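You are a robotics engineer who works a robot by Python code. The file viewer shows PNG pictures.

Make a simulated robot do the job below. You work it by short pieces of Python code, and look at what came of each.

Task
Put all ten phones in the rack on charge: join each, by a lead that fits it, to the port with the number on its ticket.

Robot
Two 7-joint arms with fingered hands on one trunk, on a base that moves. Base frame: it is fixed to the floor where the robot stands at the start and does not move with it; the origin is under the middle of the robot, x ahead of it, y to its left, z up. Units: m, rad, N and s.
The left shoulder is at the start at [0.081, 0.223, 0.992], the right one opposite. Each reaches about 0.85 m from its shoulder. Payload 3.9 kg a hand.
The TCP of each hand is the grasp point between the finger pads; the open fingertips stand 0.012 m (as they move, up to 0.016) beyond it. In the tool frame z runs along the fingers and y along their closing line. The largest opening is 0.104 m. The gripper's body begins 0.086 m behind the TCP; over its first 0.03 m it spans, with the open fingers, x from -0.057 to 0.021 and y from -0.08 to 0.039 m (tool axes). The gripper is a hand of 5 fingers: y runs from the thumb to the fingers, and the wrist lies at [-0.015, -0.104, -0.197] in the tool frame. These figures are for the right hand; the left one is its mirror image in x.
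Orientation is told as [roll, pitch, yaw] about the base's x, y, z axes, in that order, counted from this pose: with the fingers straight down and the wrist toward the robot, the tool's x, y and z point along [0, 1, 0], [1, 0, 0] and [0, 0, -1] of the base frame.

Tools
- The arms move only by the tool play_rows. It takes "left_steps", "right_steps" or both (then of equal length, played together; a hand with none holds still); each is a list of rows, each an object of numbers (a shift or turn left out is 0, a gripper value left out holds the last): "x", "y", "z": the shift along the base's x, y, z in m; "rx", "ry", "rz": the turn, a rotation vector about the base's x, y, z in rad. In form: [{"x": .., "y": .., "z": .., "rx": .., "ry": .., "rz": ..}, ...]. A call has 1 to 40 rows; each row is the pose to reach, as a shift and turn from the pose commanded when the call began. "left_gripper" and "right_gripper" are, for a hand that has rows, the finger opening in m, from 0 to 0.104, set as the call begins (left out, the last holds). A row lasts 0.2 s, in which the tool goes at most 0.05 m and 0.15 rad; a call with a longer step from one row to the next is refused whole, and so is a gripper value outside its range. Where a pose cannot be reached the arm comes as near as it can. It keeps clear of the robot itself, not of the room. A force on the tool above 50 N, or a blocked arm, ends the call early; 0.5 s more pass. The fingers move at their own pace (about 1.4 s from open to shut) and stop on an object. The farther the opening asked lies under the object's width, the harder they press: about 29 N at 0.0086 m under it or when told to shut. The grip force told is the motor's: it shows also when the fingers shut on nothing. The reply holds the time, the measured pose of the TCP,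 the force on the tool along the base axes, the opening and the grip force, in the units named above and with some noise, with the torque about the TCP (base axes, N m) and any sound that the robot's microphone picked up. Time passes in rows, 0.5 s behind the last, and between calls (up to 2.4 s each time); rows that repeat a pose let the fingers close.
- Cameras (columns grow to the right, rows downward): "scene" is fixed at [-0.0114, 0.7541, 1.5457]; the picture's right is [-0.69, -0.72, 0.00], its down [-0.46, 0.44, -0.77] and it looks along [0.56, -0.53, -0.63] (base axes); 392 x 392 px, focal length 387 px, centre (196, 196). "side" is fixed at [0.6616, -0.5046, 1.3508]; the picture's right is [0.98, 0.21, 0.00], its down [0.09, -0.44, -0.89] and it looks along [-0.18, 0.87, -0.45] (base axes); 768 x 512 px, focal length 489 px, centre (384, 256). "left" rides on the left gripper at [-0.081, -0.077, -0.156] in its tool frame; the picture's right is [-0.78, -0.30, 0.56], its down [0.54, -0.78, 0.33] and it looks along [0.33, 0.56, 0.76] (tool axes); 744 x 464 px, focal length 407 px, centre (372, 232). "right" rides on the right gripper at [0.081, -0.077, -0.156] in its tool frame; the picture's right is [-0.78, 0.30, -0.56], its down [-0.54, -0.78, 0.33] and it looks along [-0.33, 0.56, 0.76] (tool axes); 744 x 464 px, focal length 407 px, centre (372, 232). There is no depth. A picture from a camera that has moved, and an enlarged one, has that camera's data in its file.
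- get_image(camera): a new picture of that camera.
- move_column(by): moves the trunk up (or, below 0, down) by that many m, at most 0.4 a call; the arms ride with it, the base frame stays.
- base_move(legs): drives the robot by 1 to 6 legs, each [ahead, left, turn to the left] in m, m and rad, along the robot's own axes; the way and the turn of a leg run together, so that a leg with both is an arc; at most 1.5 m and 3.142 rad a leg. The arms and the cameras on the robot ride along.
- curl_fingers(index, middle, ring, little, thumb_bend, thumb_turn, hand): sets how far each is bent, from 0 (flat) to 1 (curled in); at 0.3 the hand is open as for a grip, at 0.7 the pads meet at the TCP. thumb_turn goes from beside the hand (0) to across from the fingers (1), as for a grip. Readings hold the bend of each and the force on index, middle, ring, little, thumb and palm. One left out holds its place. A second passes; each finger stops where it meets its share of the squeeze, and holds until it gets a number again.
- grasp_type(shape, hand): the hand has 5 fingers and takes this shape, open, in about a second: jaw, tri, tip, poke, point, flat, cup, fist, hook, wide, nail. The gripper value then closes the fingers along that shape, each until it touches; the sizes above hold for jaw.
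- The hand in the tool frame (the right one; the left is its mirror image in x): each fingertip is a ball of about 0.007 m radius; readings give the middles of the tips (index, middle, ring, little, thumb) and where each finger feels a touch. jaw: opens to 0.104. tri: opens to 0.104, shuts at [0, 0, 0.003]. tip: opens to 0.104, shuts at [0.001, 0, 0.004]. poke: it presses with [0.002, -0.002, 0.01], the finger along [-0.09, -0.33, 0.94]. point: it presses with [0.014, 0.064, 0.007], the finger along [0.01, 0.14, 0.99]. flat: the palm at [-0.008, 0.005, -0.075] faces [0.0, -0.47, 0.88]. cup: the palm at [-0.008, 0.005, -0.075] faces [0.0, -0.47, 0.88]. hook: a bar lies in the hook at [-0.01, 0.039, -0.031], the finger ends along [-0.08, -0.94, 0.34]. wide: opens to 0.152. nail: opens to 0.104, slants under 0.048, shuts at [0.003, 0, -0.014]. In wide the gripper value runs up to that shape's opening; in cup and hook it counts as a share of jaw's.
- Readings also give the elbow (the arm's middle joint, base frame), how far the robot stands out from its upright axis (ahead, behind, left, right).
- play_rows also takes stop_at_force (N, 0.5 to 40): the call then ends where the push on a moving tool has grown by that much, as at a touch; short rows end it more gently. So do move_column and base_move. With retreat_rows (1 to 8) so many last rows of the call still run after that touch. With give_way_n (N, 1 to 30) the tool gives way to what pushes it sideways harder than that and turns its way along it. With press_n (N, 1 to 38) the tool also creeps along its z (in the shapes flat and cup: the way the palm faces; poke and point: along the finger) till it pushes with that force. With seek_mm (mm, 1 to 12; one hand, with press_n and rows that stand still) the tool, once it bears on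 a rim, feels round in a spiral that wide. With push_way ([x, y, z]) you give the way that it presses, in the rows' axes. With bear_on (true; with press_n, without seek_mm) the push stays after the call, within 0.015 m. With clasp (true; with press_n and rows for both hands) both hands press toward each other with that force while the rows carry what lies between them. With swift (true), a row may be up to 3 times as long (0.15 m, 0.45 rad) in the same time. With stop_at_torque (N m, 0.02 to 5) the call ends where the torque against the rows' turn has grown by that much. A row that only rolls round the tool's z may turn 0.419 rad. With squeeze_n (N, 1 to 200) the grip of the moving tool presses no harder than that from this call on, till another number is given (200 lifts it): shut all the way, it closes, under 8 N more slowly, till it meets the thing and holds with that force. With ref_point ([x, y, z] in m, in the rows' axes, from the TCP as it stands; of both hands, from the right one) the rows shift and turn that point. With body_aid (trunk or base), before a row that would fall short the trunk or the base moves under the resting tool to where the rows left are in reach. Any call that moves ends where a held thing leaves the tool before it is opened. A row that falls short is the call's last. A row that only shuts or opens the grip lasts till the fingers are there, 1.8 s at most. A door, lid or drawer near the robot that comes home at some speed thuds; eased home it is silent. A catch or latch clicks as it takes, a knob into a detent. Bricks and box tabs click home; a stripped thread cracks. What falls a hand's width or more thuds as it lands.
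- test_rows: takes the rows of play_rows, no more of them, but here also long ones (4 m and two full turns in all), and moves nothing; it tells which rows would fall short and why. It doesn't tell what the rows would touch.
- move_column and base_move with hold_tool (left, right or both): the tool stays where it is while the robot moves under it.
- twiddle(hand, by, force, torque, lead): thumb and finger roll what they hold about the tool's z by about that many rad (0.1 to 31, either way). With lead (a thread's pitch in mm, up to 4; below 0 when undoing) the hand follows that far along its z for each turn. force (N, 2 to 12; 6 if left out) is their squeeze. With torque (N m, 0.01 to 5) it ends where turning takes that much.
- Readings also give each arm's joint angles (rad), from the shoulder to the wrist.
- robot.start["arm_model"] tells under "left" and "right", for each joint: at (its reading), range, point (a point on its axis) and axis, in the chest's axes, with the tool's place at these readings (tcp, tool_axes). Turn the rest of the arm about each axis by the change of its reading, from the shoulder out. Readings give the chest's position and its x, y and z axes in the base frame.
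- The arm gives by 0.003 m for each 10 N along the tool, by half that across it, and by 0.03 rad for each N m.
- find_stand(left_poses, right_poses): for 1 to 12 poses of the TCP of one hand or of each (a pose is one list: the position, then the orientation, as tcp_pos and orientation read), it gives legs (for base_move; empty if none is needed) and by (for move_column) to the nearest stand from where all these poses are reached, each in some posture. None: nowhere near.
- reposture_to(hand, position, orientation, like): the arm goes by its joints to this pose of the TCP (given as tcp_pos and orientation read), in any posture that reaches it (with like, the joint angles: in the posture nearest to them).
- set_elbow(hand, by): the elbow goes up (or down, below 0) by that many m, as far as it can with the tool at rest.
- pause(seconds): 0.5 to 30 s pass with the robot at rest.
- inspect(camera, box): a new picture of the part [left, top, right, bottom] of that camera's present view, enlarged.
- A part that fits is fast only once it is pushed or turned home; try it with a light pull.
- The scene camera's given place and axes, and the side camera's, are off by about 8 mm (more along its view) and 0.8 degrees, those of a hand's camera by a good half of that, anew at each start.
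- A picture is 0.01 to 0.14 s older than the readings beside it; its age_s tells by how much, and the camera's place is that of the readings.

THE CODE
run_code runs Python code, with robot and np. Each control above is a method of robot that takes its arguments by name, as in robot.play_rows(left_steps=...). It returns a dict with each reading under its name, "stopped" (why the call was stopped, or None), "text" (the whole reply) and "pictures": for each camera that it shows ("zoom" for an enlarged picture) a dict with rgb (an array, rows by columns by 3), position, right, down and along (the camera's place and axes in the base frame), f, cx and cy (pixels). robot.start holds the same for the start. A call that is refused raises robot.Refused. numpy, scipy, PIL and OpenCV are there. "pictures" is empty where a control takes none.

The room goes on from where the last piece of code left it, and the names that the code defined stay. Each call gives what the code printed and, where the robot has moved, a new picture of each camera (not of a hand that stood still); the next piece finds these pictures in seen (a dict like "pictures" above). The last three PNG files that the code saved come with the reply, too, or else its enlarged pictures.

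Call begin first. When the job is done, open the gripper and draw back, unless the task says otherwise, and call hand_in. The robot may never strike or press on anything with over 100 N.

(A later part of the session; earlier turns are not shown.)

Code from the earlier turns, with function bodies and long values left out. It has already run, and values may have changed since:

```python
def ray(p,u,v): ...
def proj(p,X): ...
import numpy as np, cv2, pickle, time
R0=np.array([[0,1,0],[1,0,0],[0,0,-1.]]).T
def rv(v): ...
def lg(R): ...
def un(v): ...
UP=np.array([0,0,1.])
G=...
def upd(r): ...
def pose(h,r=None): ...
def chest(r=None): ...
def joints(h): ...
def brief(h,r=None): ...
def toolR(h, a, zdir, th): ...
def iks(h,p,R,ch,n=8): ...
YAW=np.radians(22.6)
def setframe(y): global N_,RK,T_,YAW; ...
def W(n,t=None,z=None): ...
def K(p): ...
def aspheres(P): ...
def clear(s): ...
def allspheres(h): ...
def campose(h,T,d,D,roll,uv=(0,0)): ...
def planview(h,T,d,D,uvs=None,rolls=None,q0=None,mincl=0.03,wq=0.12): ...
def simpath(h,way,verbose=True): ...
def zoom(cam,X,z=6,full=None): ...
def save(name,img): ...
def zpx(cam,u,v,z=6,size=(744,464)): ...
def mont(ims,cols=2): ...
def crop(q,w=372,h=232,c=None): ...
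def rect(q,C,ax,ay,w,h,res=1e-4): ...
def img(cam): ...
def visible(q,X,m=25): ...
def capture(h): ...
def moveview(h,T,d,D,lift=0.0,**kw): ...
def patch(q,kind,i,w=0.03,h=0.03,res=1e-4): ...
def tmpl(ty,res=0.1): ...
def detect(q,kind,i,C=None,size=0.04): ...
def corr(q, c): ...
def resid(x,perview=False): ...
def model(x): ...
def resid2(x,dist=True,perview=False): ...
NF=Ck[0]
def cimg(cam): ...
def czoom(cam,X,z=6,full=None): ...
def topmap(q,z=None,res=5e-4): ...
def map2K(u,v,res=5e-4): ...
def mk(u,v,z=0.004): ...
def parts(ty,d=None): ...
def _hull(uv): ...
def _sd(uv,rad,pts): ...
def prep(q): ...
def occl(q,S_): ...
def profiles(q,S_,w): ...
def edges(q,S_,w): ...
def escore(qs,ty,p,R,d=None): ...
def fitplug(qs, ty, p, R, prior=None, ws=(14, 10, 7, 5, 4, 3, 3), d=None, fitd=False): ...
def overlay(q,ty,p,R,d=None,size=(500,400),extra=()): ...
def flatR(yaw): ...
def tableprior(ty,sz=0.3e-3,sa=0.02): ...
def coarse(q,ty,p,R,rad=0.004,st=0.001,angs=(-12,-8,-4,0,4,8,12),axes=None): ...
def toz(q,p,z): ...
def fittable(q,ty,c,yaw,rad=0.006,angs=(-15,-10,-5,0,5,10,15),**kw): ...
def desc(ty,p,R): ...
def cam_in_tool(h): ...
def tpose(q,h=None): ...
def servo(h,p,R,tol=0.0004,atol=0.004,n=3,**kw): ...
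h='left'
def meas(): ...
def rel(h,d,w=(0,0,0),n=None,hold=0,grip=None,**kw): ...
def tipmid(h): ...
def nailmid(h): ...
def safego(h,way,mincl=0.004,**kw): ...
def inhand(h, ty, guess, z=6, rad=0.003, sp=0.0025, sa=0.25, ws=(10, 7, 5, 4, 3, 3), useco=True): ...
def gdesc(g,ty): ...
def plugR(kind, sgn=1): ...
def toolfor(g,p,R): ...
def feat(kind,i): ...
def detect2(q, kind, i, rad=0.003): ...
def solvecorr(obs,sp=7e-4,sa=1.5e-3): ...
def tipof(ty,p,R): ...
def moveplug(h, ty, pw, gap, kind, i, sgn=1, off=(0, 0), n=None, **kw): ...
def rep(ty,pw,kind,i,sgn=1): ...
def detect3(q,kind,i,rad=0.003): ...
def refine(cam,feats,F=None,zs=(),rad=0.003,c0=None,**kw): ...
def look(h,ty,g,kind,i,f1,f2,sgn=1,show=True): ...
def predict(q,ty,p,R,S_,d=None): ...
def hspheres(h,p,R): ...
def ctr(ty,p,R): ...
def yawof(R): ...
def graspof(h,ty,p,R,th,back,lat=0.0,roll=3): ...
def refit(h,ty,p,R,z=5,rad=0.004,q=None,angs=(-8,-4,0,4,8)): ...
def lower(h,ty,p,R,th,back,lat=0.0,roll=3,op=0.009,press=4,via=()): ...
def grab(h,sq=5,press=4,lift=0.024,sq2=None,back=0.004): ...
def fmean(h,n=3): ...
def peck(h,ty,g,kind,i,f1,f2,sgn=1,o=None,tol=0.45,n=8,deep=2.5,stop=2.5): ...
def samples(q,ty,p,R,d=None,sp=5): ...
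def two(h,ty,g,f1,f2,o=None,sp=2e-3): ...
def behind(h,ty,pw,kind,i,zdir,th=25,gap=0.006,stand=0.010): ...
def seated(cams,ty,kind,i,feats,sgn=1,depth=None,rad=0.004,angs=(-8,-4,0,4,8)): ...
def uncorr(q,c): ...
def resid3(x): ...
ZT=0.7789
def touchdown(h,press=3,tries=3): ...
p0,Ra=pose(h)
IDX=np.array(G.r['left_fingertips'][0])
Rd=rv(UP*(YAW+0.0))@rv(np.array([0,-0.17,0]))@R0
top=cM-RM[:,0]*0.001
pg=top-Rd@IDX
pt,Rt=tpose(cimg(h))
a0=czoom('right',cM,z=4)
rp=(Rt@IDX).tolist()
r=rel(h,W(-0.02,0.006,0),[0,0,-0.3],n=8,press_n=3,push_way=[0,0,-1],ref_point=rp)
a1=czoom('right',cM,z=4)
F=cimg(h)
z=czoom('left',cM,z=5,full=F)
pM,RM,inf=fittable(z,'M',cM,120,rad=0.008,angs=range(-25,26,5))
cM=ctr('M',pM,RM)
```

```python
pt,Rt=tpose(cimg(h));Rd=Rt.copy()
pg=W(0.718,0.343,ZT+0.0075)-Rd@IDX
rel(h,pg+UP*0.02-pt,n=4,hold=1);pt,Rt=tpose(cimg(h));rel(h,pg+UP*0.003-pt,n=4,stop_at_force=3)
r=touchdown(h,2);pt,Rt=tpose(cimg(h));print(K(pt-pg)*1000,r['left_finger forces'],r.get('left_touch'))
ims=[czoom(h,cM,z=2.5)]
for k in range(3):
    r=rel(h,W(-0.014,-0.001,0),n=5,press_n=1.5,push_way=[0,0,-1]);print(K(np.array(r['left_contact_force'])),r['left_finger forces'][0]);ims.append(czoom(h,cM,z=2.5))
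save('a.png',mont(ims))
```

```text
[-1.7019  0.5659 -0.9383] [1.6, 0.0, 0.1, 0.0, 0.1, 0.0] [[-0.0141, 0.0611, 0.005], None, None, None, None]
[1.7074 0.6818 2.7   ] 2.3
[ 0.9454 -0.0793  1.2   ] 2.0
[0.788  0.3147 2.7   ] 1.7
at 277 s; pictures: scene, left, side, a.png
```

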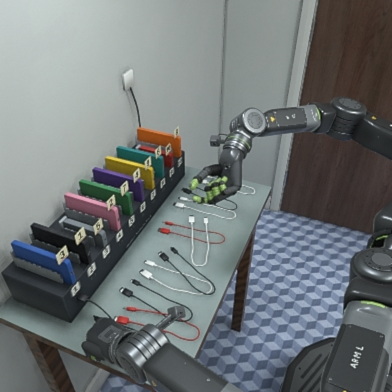

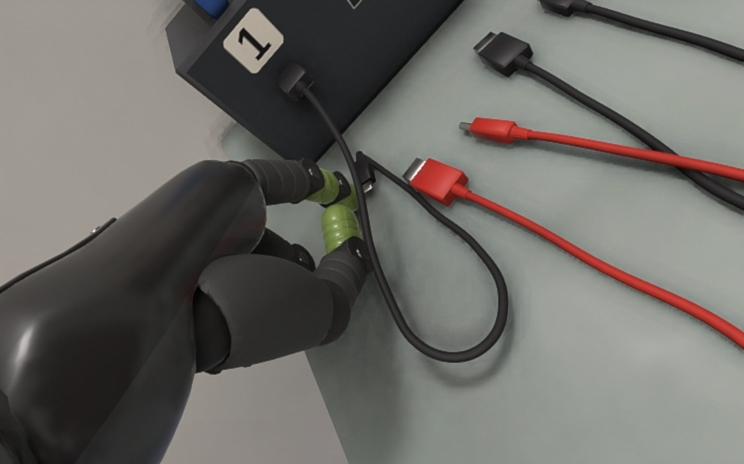

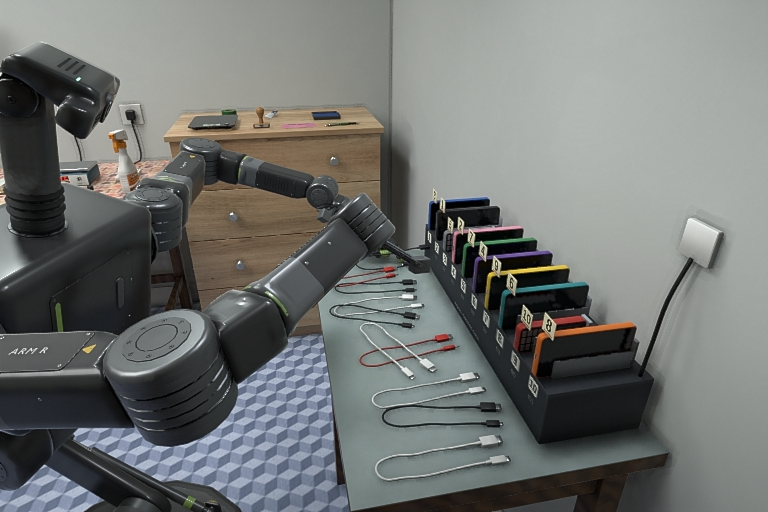

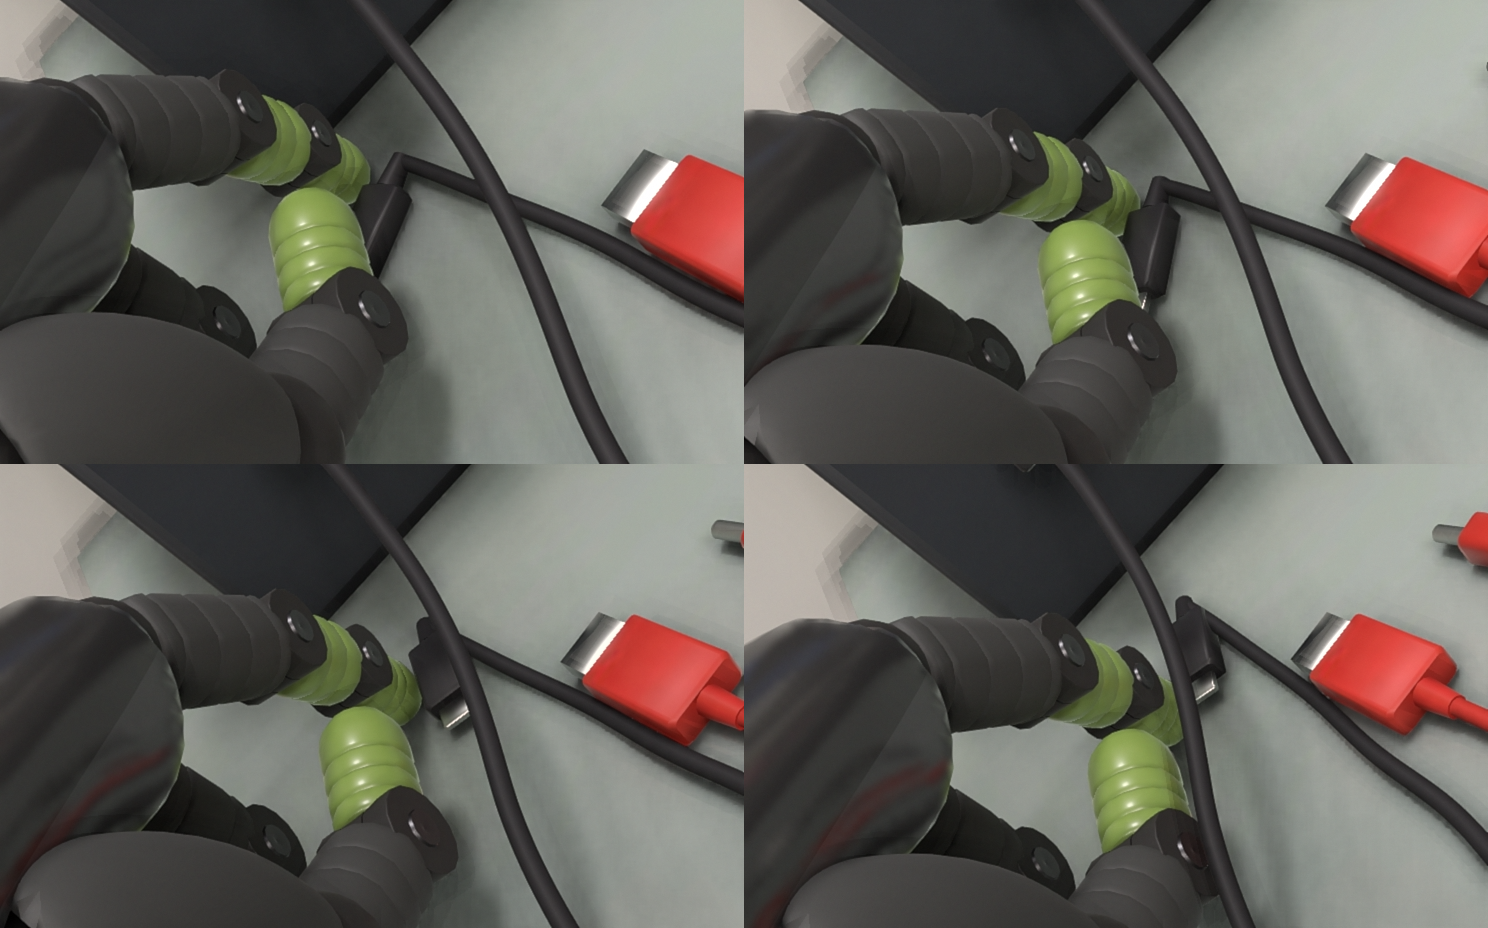

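```python
rel(h,W(0,0.01,0.03),n=3);rel(h,W(-0.03,0,0.09),n=4)
upd(robot.grasp_type(shape='nail',hand=h));rel(h,[0,0,0],n=1,hold=5,grip=0.025)
F1=None
if moveview('left',W(0.62,0.26,ZT),W(0.3,-0.1,-1),0.38):F1=cimg('left')
print(K(pose('right')[0]))
o=planview('right',W(0.62,-0.16,ZT),W(0.25,0.1,-1),0.42)
p0,Ra=pose('right');p,R=o[0][1:3]
r=safego('right',[(p0+W(-0.03,-0.1,0.05),Ra),(p+UP*0.03,R),(p,R)],hold=1);print(o[0][4:],r is not None)
moveview('left',W(0.60,0.05,ZT),W(0.3,-0.25,-1),0.40);F2=cimg('left')
def merged(Fs,res=5e-4):
    M=None
    for F in Fs:
        m=np.full(F['rgb'].shape,255,np.uint8)
        poly=np.array([[0,285],[195,160],[250,155],[310,180],[362,280],[398,385],[392,425],[320,464],[0,464]])
        if F['cam']=='right':poly=np.c_[744-poly[:,0],poly[:,1]]
        cv2.fillPoly(m,[poly.astype(np.int32)],(0,0,0))
        a=topmap(F,res=res);k=topmap(dict(F,rgb=m),res=res)[...,0]>250
        if M is None:M=a*k[...,None];have=k
        else:M[k&~have]=a[k&~have];have=have|k
    return M
save('a.png',merged([f for f in(F2,F1,cimg('right')) if f is not None]))
```

```text
left view (20, (180, 20)) [ 1.7  1.6 -1.6] None
[0.553  0.0801 1.0123]
(100, (-40, -130), np.float64(0.21078993492334833)) True
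left view (20, (180, 20)) [1.1 1.4 3.5] None
at 290 s; pictures: scene, right, left, side, a.png
```

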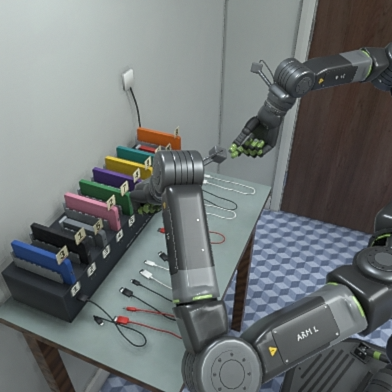

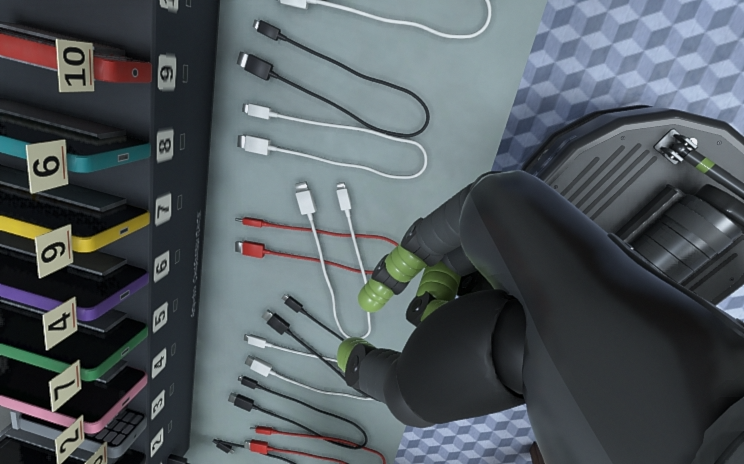

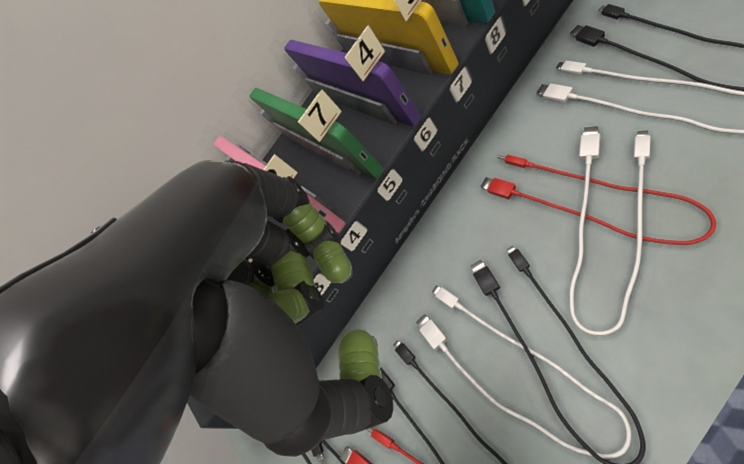

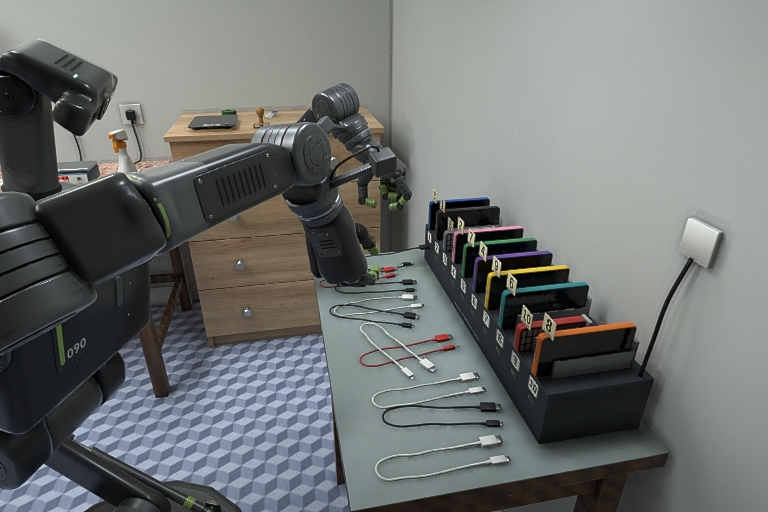

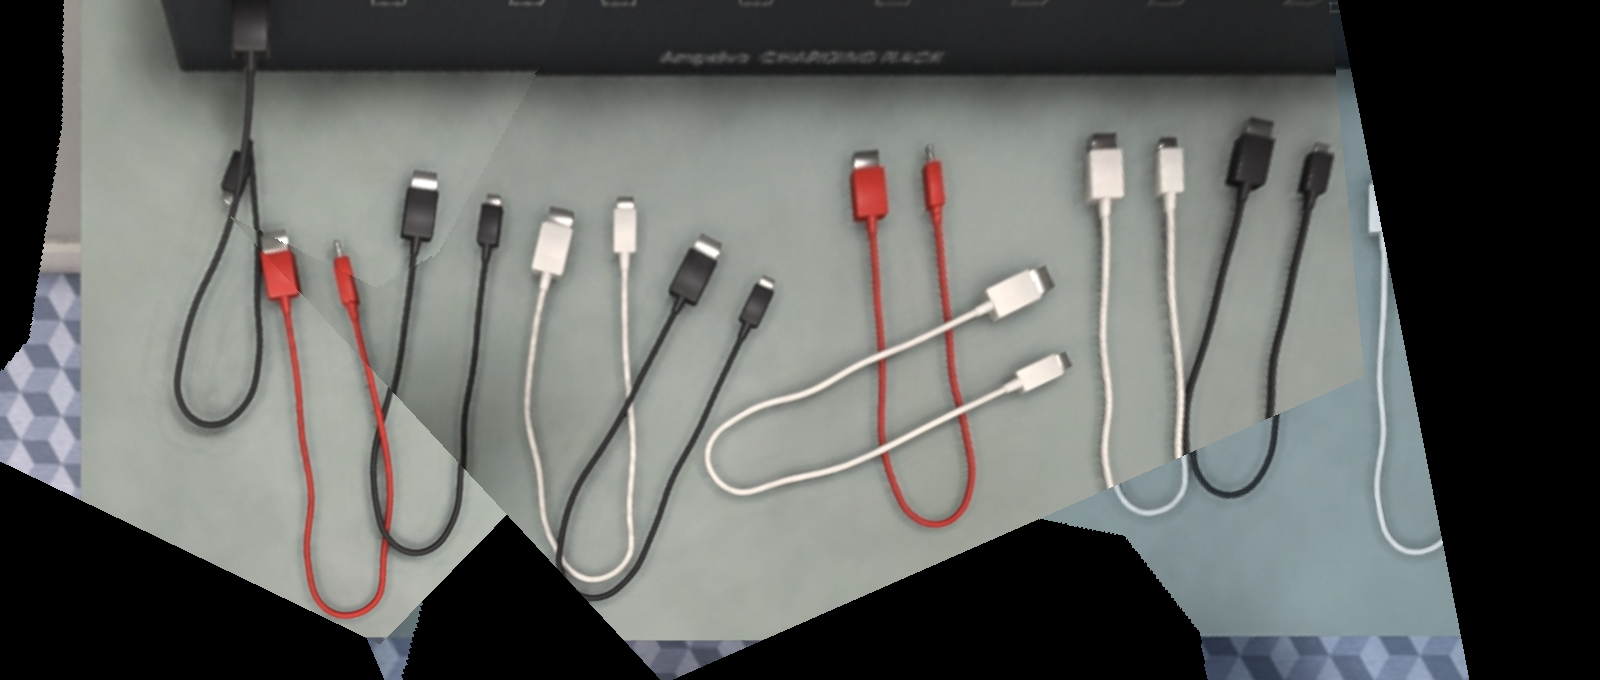

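```python
z=czoom('left',mk(1013,297),full=F2);pA,RA,inf=fittable(z,'A',mk(1013,297),-63);print(desc('A',pA,RA),inf['inl'])
ok=moveview('right',W(0.6,-0.05,0.92),W(0.3,1,-0.3),0.45);print(K(pose('right')[0]))
pg,Rg=graspof(h,'A',pA,RA,30,0.013)
o=lower(h,'A',pA,RA,30,0.013,via=[(pg+W(-0.02,0,0.12),Rg)])
if o:save('a.png',mont(G.im,1))
```

```text
centre [ 0.6221 -0.0601  0.7831] yaw -63.9 pitch -1.2 roll 0.6 0.9690721649484536
right view (-180, (-180, 20)) [ 1.2 -1.8  1.6] None
[ 0.4539 -0.2771  1.0236]
clear [3, 1, 11, 8, 7, 7, 4, 25, 50, 40, 81, 103, 158, 27, 59]
centre [ 0.6241 -0.0599  0.7831] yaw -64.2 pitch -0.4 roll 0.3 0.87 13.7
off(n,t,z) [ 1.6 -0.5  2.4] F [-0.04, 0.05, 3.56] [0.0, 0.0, 0.0, 0.0, 4.1, 0.0] [None, None, None, None, [0.0031, -0.038, -0.0123]]
at 300 s; pictures: scene, right, left, side, a.png
```

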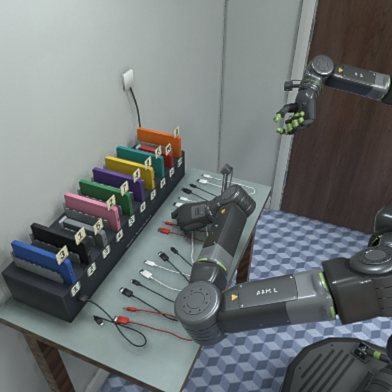

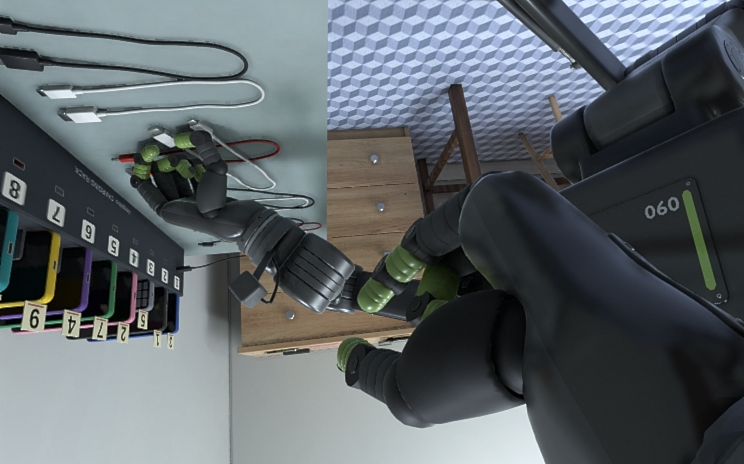

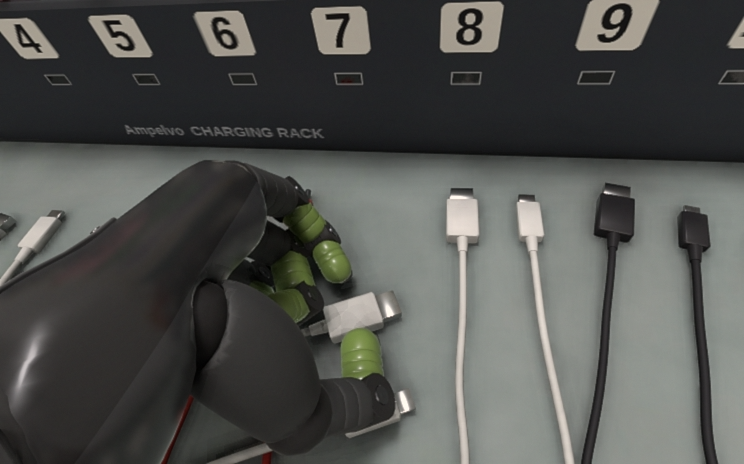

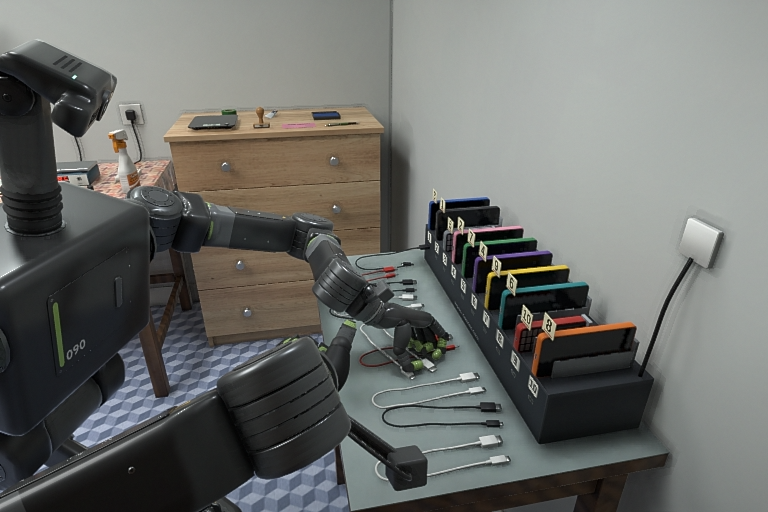

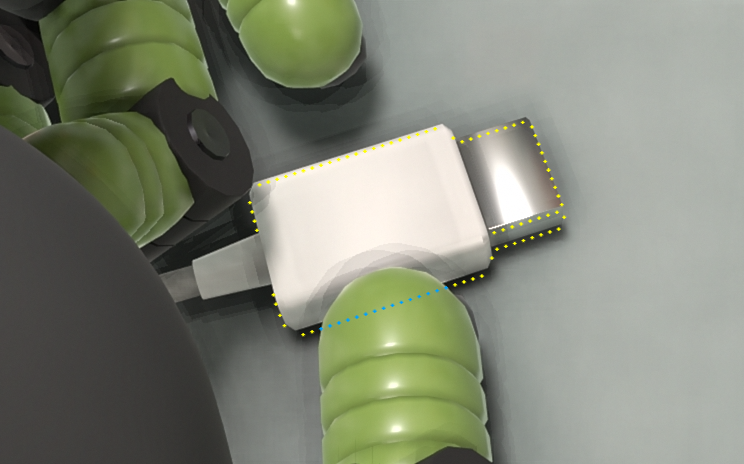

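```python
def nudge(h,d=0.013,back=0.0035,press=4):
    ty,p,R,pg,Rg=G.pick;y=un(Rg[:,1]*[1,1,0])*np.sign(d);d=abs(d)
    rel(h,UP*0.002,n=2);rel(h,y*d,n=5);rel(h,-y*back,n=2,hold=1)
    p2,R2,inf,zq,q=refit(h,ty,p+y*(d-0.004),R,z=4,rad=0.005,angs=range(-15,16,5));print(desc(ty,p2,R2),round(inf['inl'],2))
    back0=(p-(pg+Rg@nailmid(h)))@un(R[:,0]*[1,1,0]);th=np.degrees(np.arcsin(Rg[:,2]@un(R[:,0]*[1,1,0])))
    pg,Rg=graspof(h,ty,p2,R2,th,back0);pt,Rt=tpose(q);dd=pg-pt;dd[2]=0;rel(h,dd,lg(Rg@Rt.T),n=3,hold=1)
    r=touchdown(h,press);q=cimg(h);pt,Rt=tpose(q)
    print('off(n,t,z)',np.round(K(pt-pg)*1000,1),r[h+'_finger forces'],r.get(h+'_touch'))
    G.pick=(ty,p2,R2,pg,Rg);zq=czoom(h,ctr(ty,p2,R2),z=4,full=q);G.im=[overlay(zq,ty,p2,R2,size=(744,464))]
    return (pt-pg)[2]
dz=nudge(h)
if dz<0.0005:g=grab(h,sq2=8,back=0)
else:save('a.png',mont(G.im,1))
```

```text
centre [ 0.6321 -0.0539  0.7829] yaw -58.2 pitch -0.3 roll 0.2 0.89
off(n,t,z) [-1.  -1.3 -2.2] [0.0, 0.0, 0.0, 0.0, 4.6, 0.0] [None, None, None, None, [0.0009, -0.0223, -0.0078]]
shut gap 0.0102 [6.8, 9.1] [[-0.0026, 0.012, -0.0129], [-0.0039, -0.0144, -0.0152]] [[-0.0021, 0.0076, -0.0108], None, None, None, [0.0001, -0.0107, -0.0106]]
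lift gap 0.0109 [4.3, 4.3] [[-0.0033, 0.0122, -0.0135], [-0.0031, -0.0148, -0.0145]] [[-0.0013, 0.0077, -0.0115], None, None, None, [-0.0017, -0.0089, -0.0116]] None
c(tool) [ -0.4  -0.5 -10.2] axis [-0.866  0.013  0.499] y [0.028 0.999 0.022] 0.82
at 311 s; pictures: scene, left, side, a.png
```

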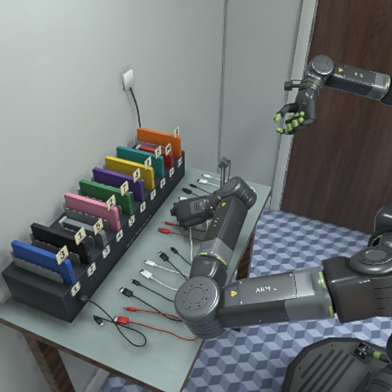

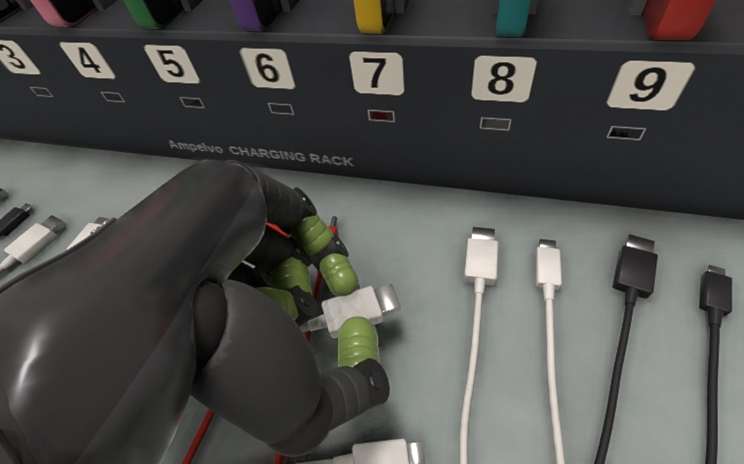

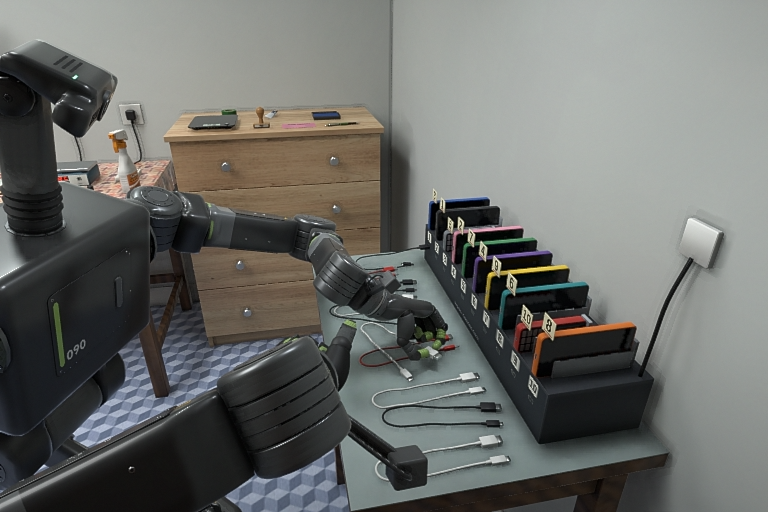

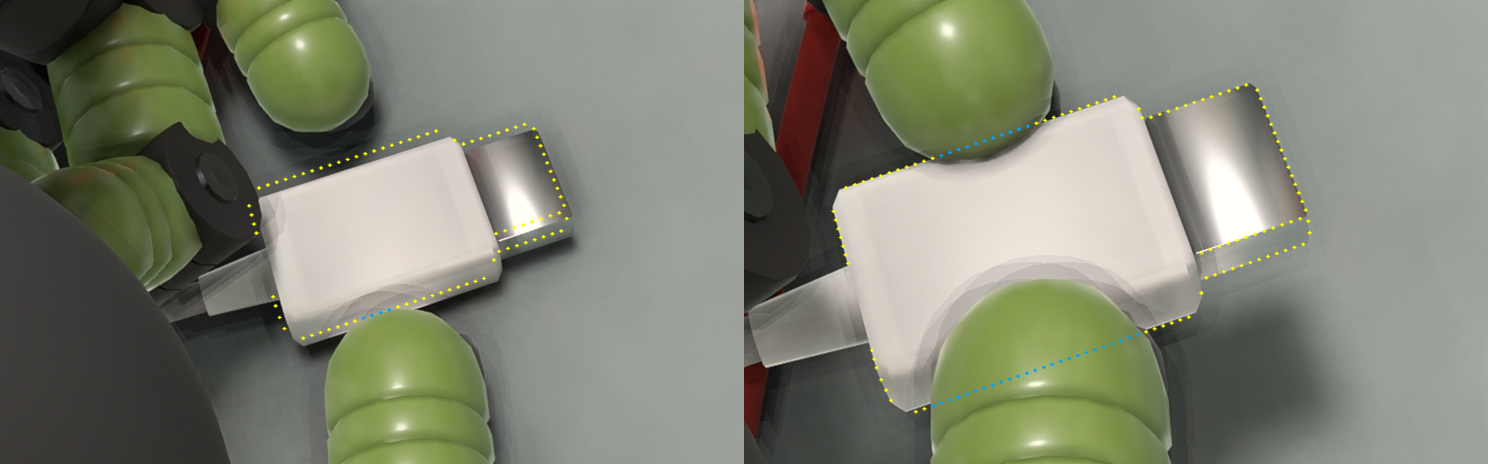

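```python
ims=[]
for k in range(3):
    p0,Ra=pose(h);r=safego(h,[(p0+W(-0.012,0,0.075),Ra)],step=0.012,hold=3);print(r['left_finger forces'][0],r['stopped'])
    ims.append(czoom('side',W(0.58,0.0,0.9),z=2.2)['rgb'])
g2,zq,pw,inf=inhand(h,'A',g);print(gdesc(g2,'A'))
ims.append(zq['rgb']);save('a.png',mont(ims))
```

```text
4.2 None
4.0 None
3.9 None
c(tool) [ -0.7  -0.6 -10. ] axis [-0.9    0.006  0.436] y [0.017 1.    0.021]
at 317 s; pictures: scene, left, side, a.png
```

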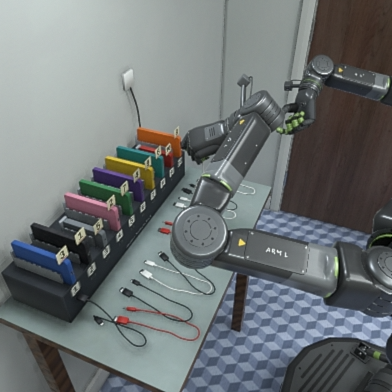

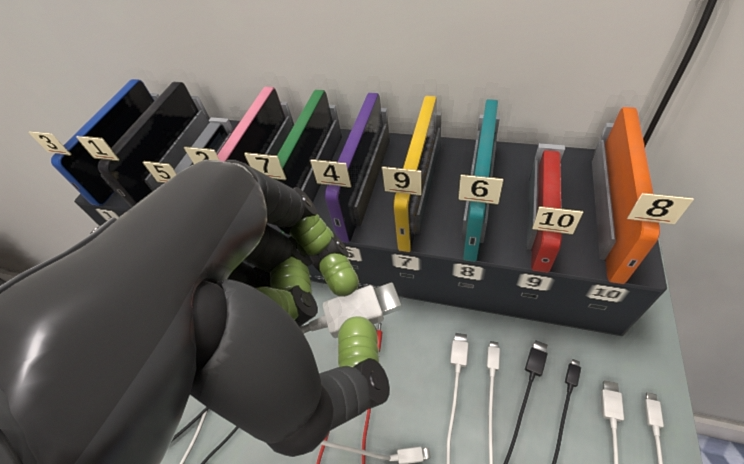

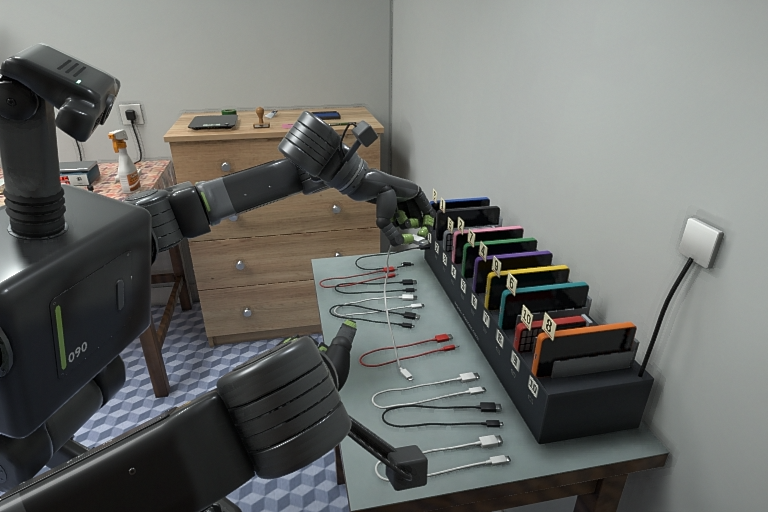

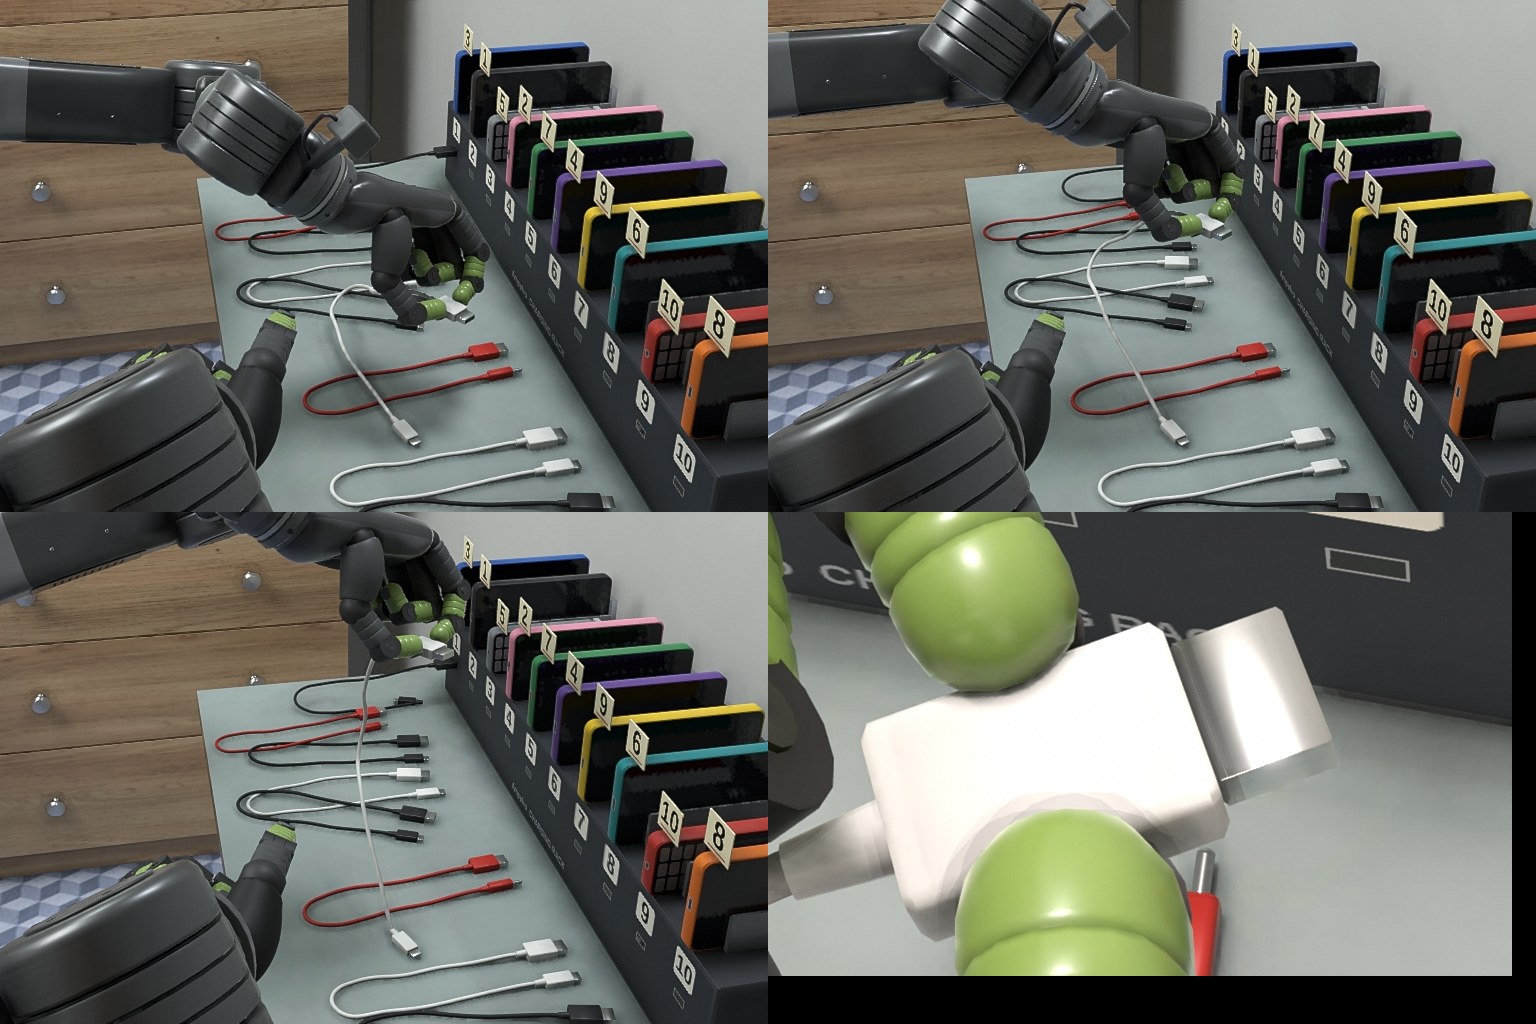

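```python
cp0,cR0=chest();b0=G.r['robot x, y, heading'];print(cp0,cR0[:,0],b0,G.r['trunk travel left (down, up)'])
def chest_at(n,t,hd,dz=0):
    # base at rack coords n,t with heading hd (deg, relative to the rack normal)
    Rz=rv(UP*(YAW+np.radians(hd)-b0[2]));return W(n,t,dz)+Rz@(cp0-[b0[0],b0[1],0]),Rz@cR0
def bestik(hh,p,R,ch,n=7):
    o=[a for a in iks(hh,p,R,ch,n) if clear(aspheres(a[2])).min()>0.02]
    return o[0] if o else None
t0=time.time()
for nb in (-0.04,0.03,0.10):
    for dt in (-0.1,0.0,0.1,0.2,0.35):
        ch=chest_at(nb,0,0);s=''
        for th,zz_ in ((30,0.831),(45,0.912),(60,0.912)):
            R=toolR('left',N_,-UP,th);o=bestik('left',W(NF-0.015,dt,zz_),R,ch)
            s+=' | '+('%.2f %s el%s'%(o[0],np.round(o[1],1).tolist(),np.round(K(o[2][3]),2).tolist()) if o else 'none')
        print(nb,dt,s)
print(time.time()-t0)
```

```text
[ 0.0386 -0.0006  1.0123] [ 0.9722  0.0001 -0.234 ] [-0.0008, 0.0024, -0.004] [-0.138, 0.254]
-0.04 -0.1  | none | none | none
-0.04 0.0  | none | none | none
-0.04 0.1  | 0.10 [1.5, -0.3, -0.3, 0.6, -0.6, -1.7, 2.0] el[0.34, 0.12, 0.93] | 0.16 [1.4, -0.2, -0.4, 0.9, -0.6, -1.7, 2.1] el[0.34, 0.13, 0.9] | 0.47 [2.1, 0.1, -2.0, 1.1, -2.3, 1.5, -0.0] el[0.36, 0.22, 1.08]
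-0.04 0.2  | 0.21 [1.4, -0.2, -0.1, 0.9, -0.7, -1.6, 1.8] el[0.33, 0.16, 0.88] | 0.50 [2.1, 0.3, -1.9, 1.2, -2.2, 1.5, -0.4] el[0.35, 0.3, 1.08] | 0.45 [2.1, 0.3, -2.0, 1.3, -2.4, 1.5, -0.1] el[0.34, 0.31, 1.07]
-0.04 0.35  | 0.31 [1.3, -0.1, 0.3, 1.0, -0.9, -1.4, 1.4] el[0.34, 0.2, 0.87] | 0.52 [2.0, 0.6, -1.8, 1.2, -2.3, 1.4, -0.6] el[0.31, 0.4, 1.06] | 0.45 [1.1, 0.1, 0.0, 1.4, -0.6, -1.3, 1.8] el[0.3, 0.24, 0.81]
0.03 -0.1  | none | none | none
0.03 0.0  | 0.18 [1.9, -0.2, -1.9, 0.8, -2.0, 1.7, -0.4] el[0.42, 0.13, 1.03] | 0.24 [2.1, -0.2, -2.0, 1.0, -2.0, 1.7, -0.2] el[0.41, 0.15, 1.1] | none
0.03 0.1  | 0.35 [2.0, 0.1, -2.0, 1.2, -1.9, 1.7, -0.3] el[0.43, 0.23, 1.07] | 0.10 [1.2, -0.3, -0.4, 1.4, -0.8, -1.9, 1.9] el[0.37, 0.12, 0.84] | 0.34 [2.2, 0.1, -2.1, 1.5, -2.2, 1.7, 0.2] el[0.42, 0.25, 1.11]
0.03 0.2  | 0.39 [2.0, 0.4, -2.0, 1.3, -2.0, 1.6, -0.4] el[0.41, 0.32, 1.07] | 0.21 [1.1, -0.2, -0.2, 1.5, -0.8, -1.8, 1.7] el[0.37, 0.15, 0.82] | 0.36 [2.1, 0.4, -2.0, 1.7, -2.4, 1.6, 0.1] el[0.4, 0.34, 1.09]
0.03 0.35  | 0.47 [2.0, 0.7, -1.8, 1.4, -2.2, 1.5, -0.6] el[0.36, 0.42, 1.04] | 0.44 [2.0, 0.8, -1.8, 1.6, -2.4, 1.6, -0.5] el[0.34, 0.44, 1.05] | 0.44 [1.0, 0.0, 0.0, 1.7, -0.6, -1.4, 1.6] el[0.34, 0.23, 0.77]
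0.1 -0.1  | none | none | none
0.1 0.0  | 0.25 [2.1, -0.1, -2.0, 1.2, -1.8, 1.8, -0.1] el[0.49, 0.16, 1.08] | none | 0.19 [2.2, -0.1, -2.1, 1.5, 1.1, -1.8, -2.8] el[0.48, 0.16, 1.13]
0.1 0.1  | 0.30 [2.1, 0.2, -2.0, 1.5, -1.8, 1.7, -0.1] el[0.49, 0.25, 1.1] | 0.26 [2.3, 0.2, -2.0, 1.7, -1.9, 1.7, 0.1] el[0.47, 0.26, 1.14] | 0.23 [2.3, 0.1, -2.2, 1.8, 1.1, -1.7, -2.8] el[0.47, 0.25, 1.15]
0.1 0.2  | 0.31 [2.1, 0.5, -2.0, 1.7, -2.0, 1.7, -0.2] el[0.47, 0.35, 1.09] | none | 0.24 [2.2, 0.5, -2.1, 2.0, -2.3, 1.8, 0.2] el[0.45, 0.36, 1.12]
0.1 0.35  | 0.16 [-0.8, 2.4, 0.8, 1.8, 1.1, -1.4, 2.8] el[0.4, 0.43, 1.12] | 0.11 [-0.5, 2.5, 0.6, 1.9, -2.1, 1.3, -0.1] el[0.37, 0.42, 1.18] | 0.14 [1.8, 1.0, -1.6, 2.0, -2.7, 1.7, -0.2] el[0.36, 0.49, 1.01]
20.240326166152954
at 317 s; pictures: none, as the robot has not moved
```

```python
g=g2;p0,Ra=pose(h);print(K(p0),joints(h))
a=Ra@g[1][:,0];yv=Ra@g[1][:,1];Rn=rv(-yv*np.radians(35))@Ra;print(K(Rn@g[1][:,0]))
way=[(W(0.56,-0.03,1.20),Rn)]
simpath(h,way);r=safego(h,way,step=0.008,ast=0.04,hold=5,squeeze_n=10);print(brief(h))
ims=[]
for k in range(2):
    upd(robot.pause(seconds=1.0));ims.append(czoom('side',W(0.56,-0.02,0.93),z=3))
save('a.png',mont(ims))
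```

```text
[ 0.6003 -0.0594  1.0229] [ 2.012  0.707 -1.23   1.944  0.991 -1.923  2.103]
[ 0.3897 -0.6678  0.6342]
sim maxerr 0.000 minmarg 0.14 clear 0.149 other 0.236 [ 2.15  0.86 -0.97  2.09  0.95 -1.78  2.3 ]
left p=[0.5276 0.1948 1.1995] o=[-1.13  -0.049  0.97 ] F=[0.12, 0.19, -0.08] gap=0.0104 grip=4.3 ff=[4.3, 0.0, 0.0, 0.1, 4.3, 0.1] q=[2.224, 0.888, -1.084, 2.096, 0.998, -1.73, 2.346] stop=None
at 325 s; pictures: scene, left, side, a.png
```

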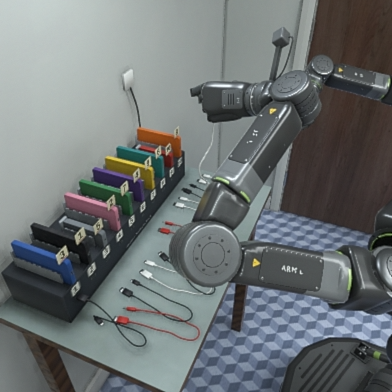

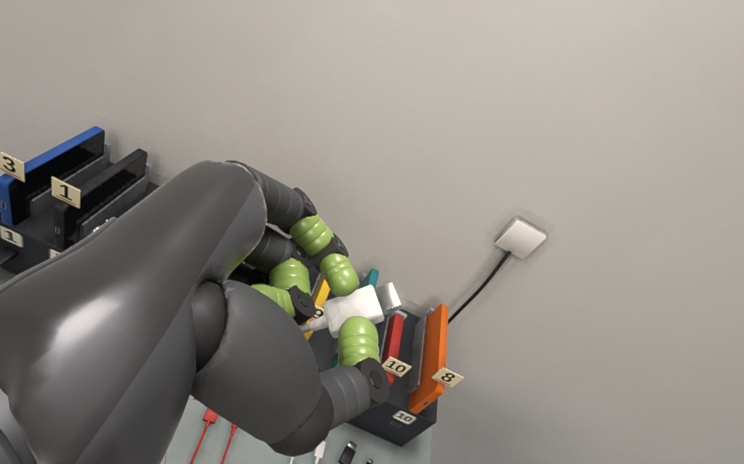

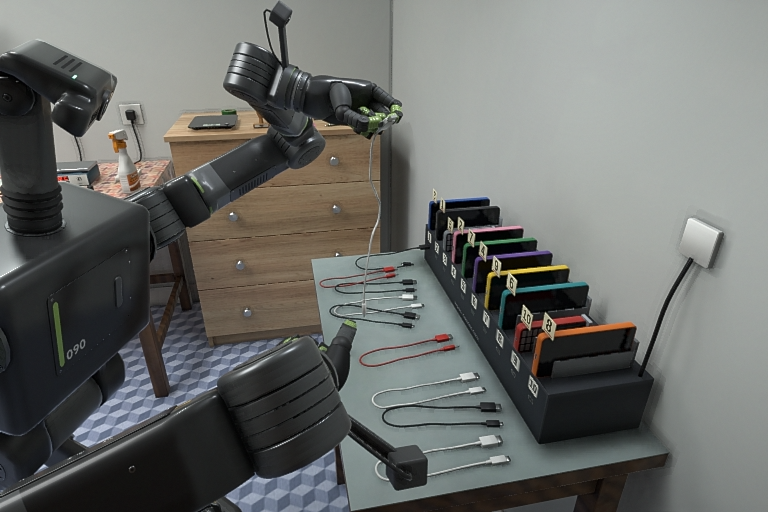

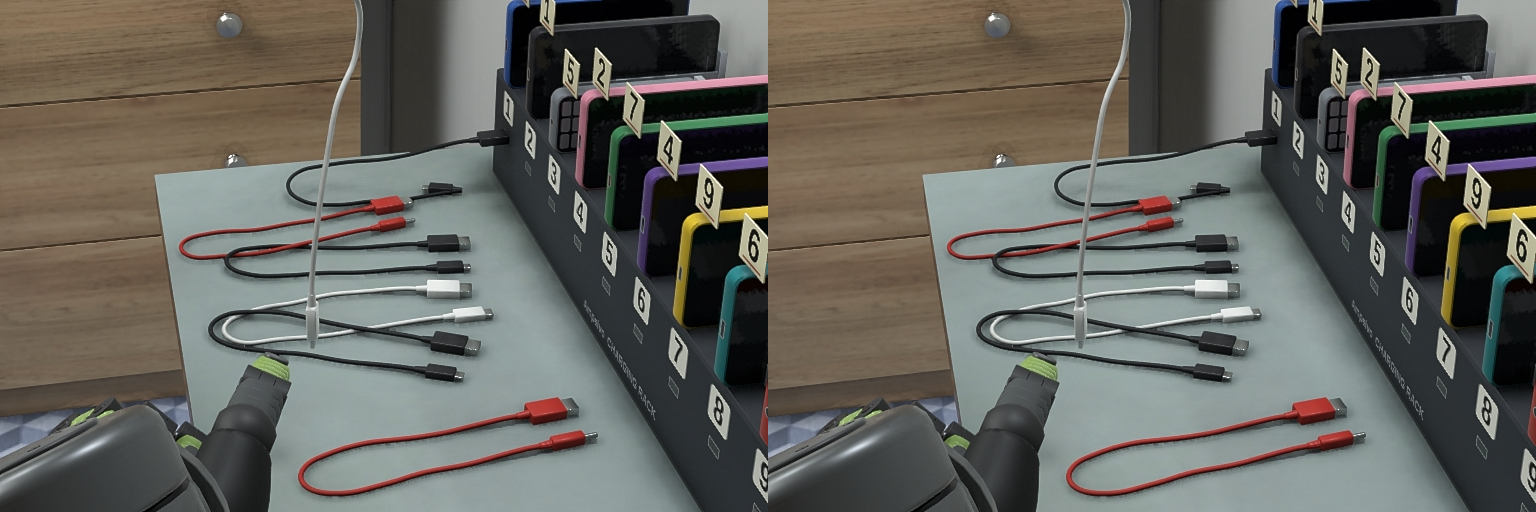

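```python
Fs=cimg('side');FR=cimg('right');zs_=ims[1]
o,d=ray(zs_,312,322);X=[o+d*s for s in np.arange(0.7,1.0,0.01)];X=min(X,key=lambda x:np.linalg.norm((x-W(0.54,-0.005,0))[:2]));print(K(X),proj(FR,X))
zr=czoom('right',X,z=3,full=FR);zs6=czoom('side',X,full=Fs);save('a.png',mont([zr,zs6]))
def hangR(psi):
    u=N_*np.cos(np.radians(psi))+T_*np.sin(np.radians(psi));return u
ch=chest()
for psi in range(-180,180,30):
    R=toolR('right',-UP,hangR(psi),38);o=bestik('right',W(0.54,-0.05,0.93),R,ch,8)
    print(psi,'%.2f %s el%s cl %.3f'%(o[0],np.round(o[1],1).tolist(),np.round(K(o[2][3]),2).tolist(),clear(hspheres('right',W(0.54,-0.05,0.93),R)).min()) if o else 'none')
print(joints('right'))
```

```text
[ 0.5211 -0.0031  0.8787] [276.7324 230.301 ]
-180 none
-150 none
-120 none
-90 none
-60 0.16 [1.9, -0.2, -1.5, 1.6, 0.6, -1.7, 0.5] el[0.3, -0.27, 1.05] cl 0.150
-30 0.43 [1.8, 0.0, -1.4, 1.8, 0.6, -1.3, 0.1] el[0.29, -0.36, 1.01] cl 0.150
0 0.60 [1.6, 0.2, -1.2, 1.8, 1.1, -0.9, -0.7] el[0.26, -0.41, 0.96] cl 0.150
30 0.64 [1.7, 0.2, -1.3, 1.5, -1.1, 0.9, 1.4] el[0.25, -0.42, 0.99] cl 0.150
60 0.42 [1.8, 0.0, -1.3, 0.9, -0.7, 1.4, 0.7] el[0.29, -0.36, 1.01] cl 0.150
90 none
120 none
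150 none
[ 1.981  0.829 -1.497  1.501 -0.513  1.332 -0.552]
at 325 s; pictures: a.png
```

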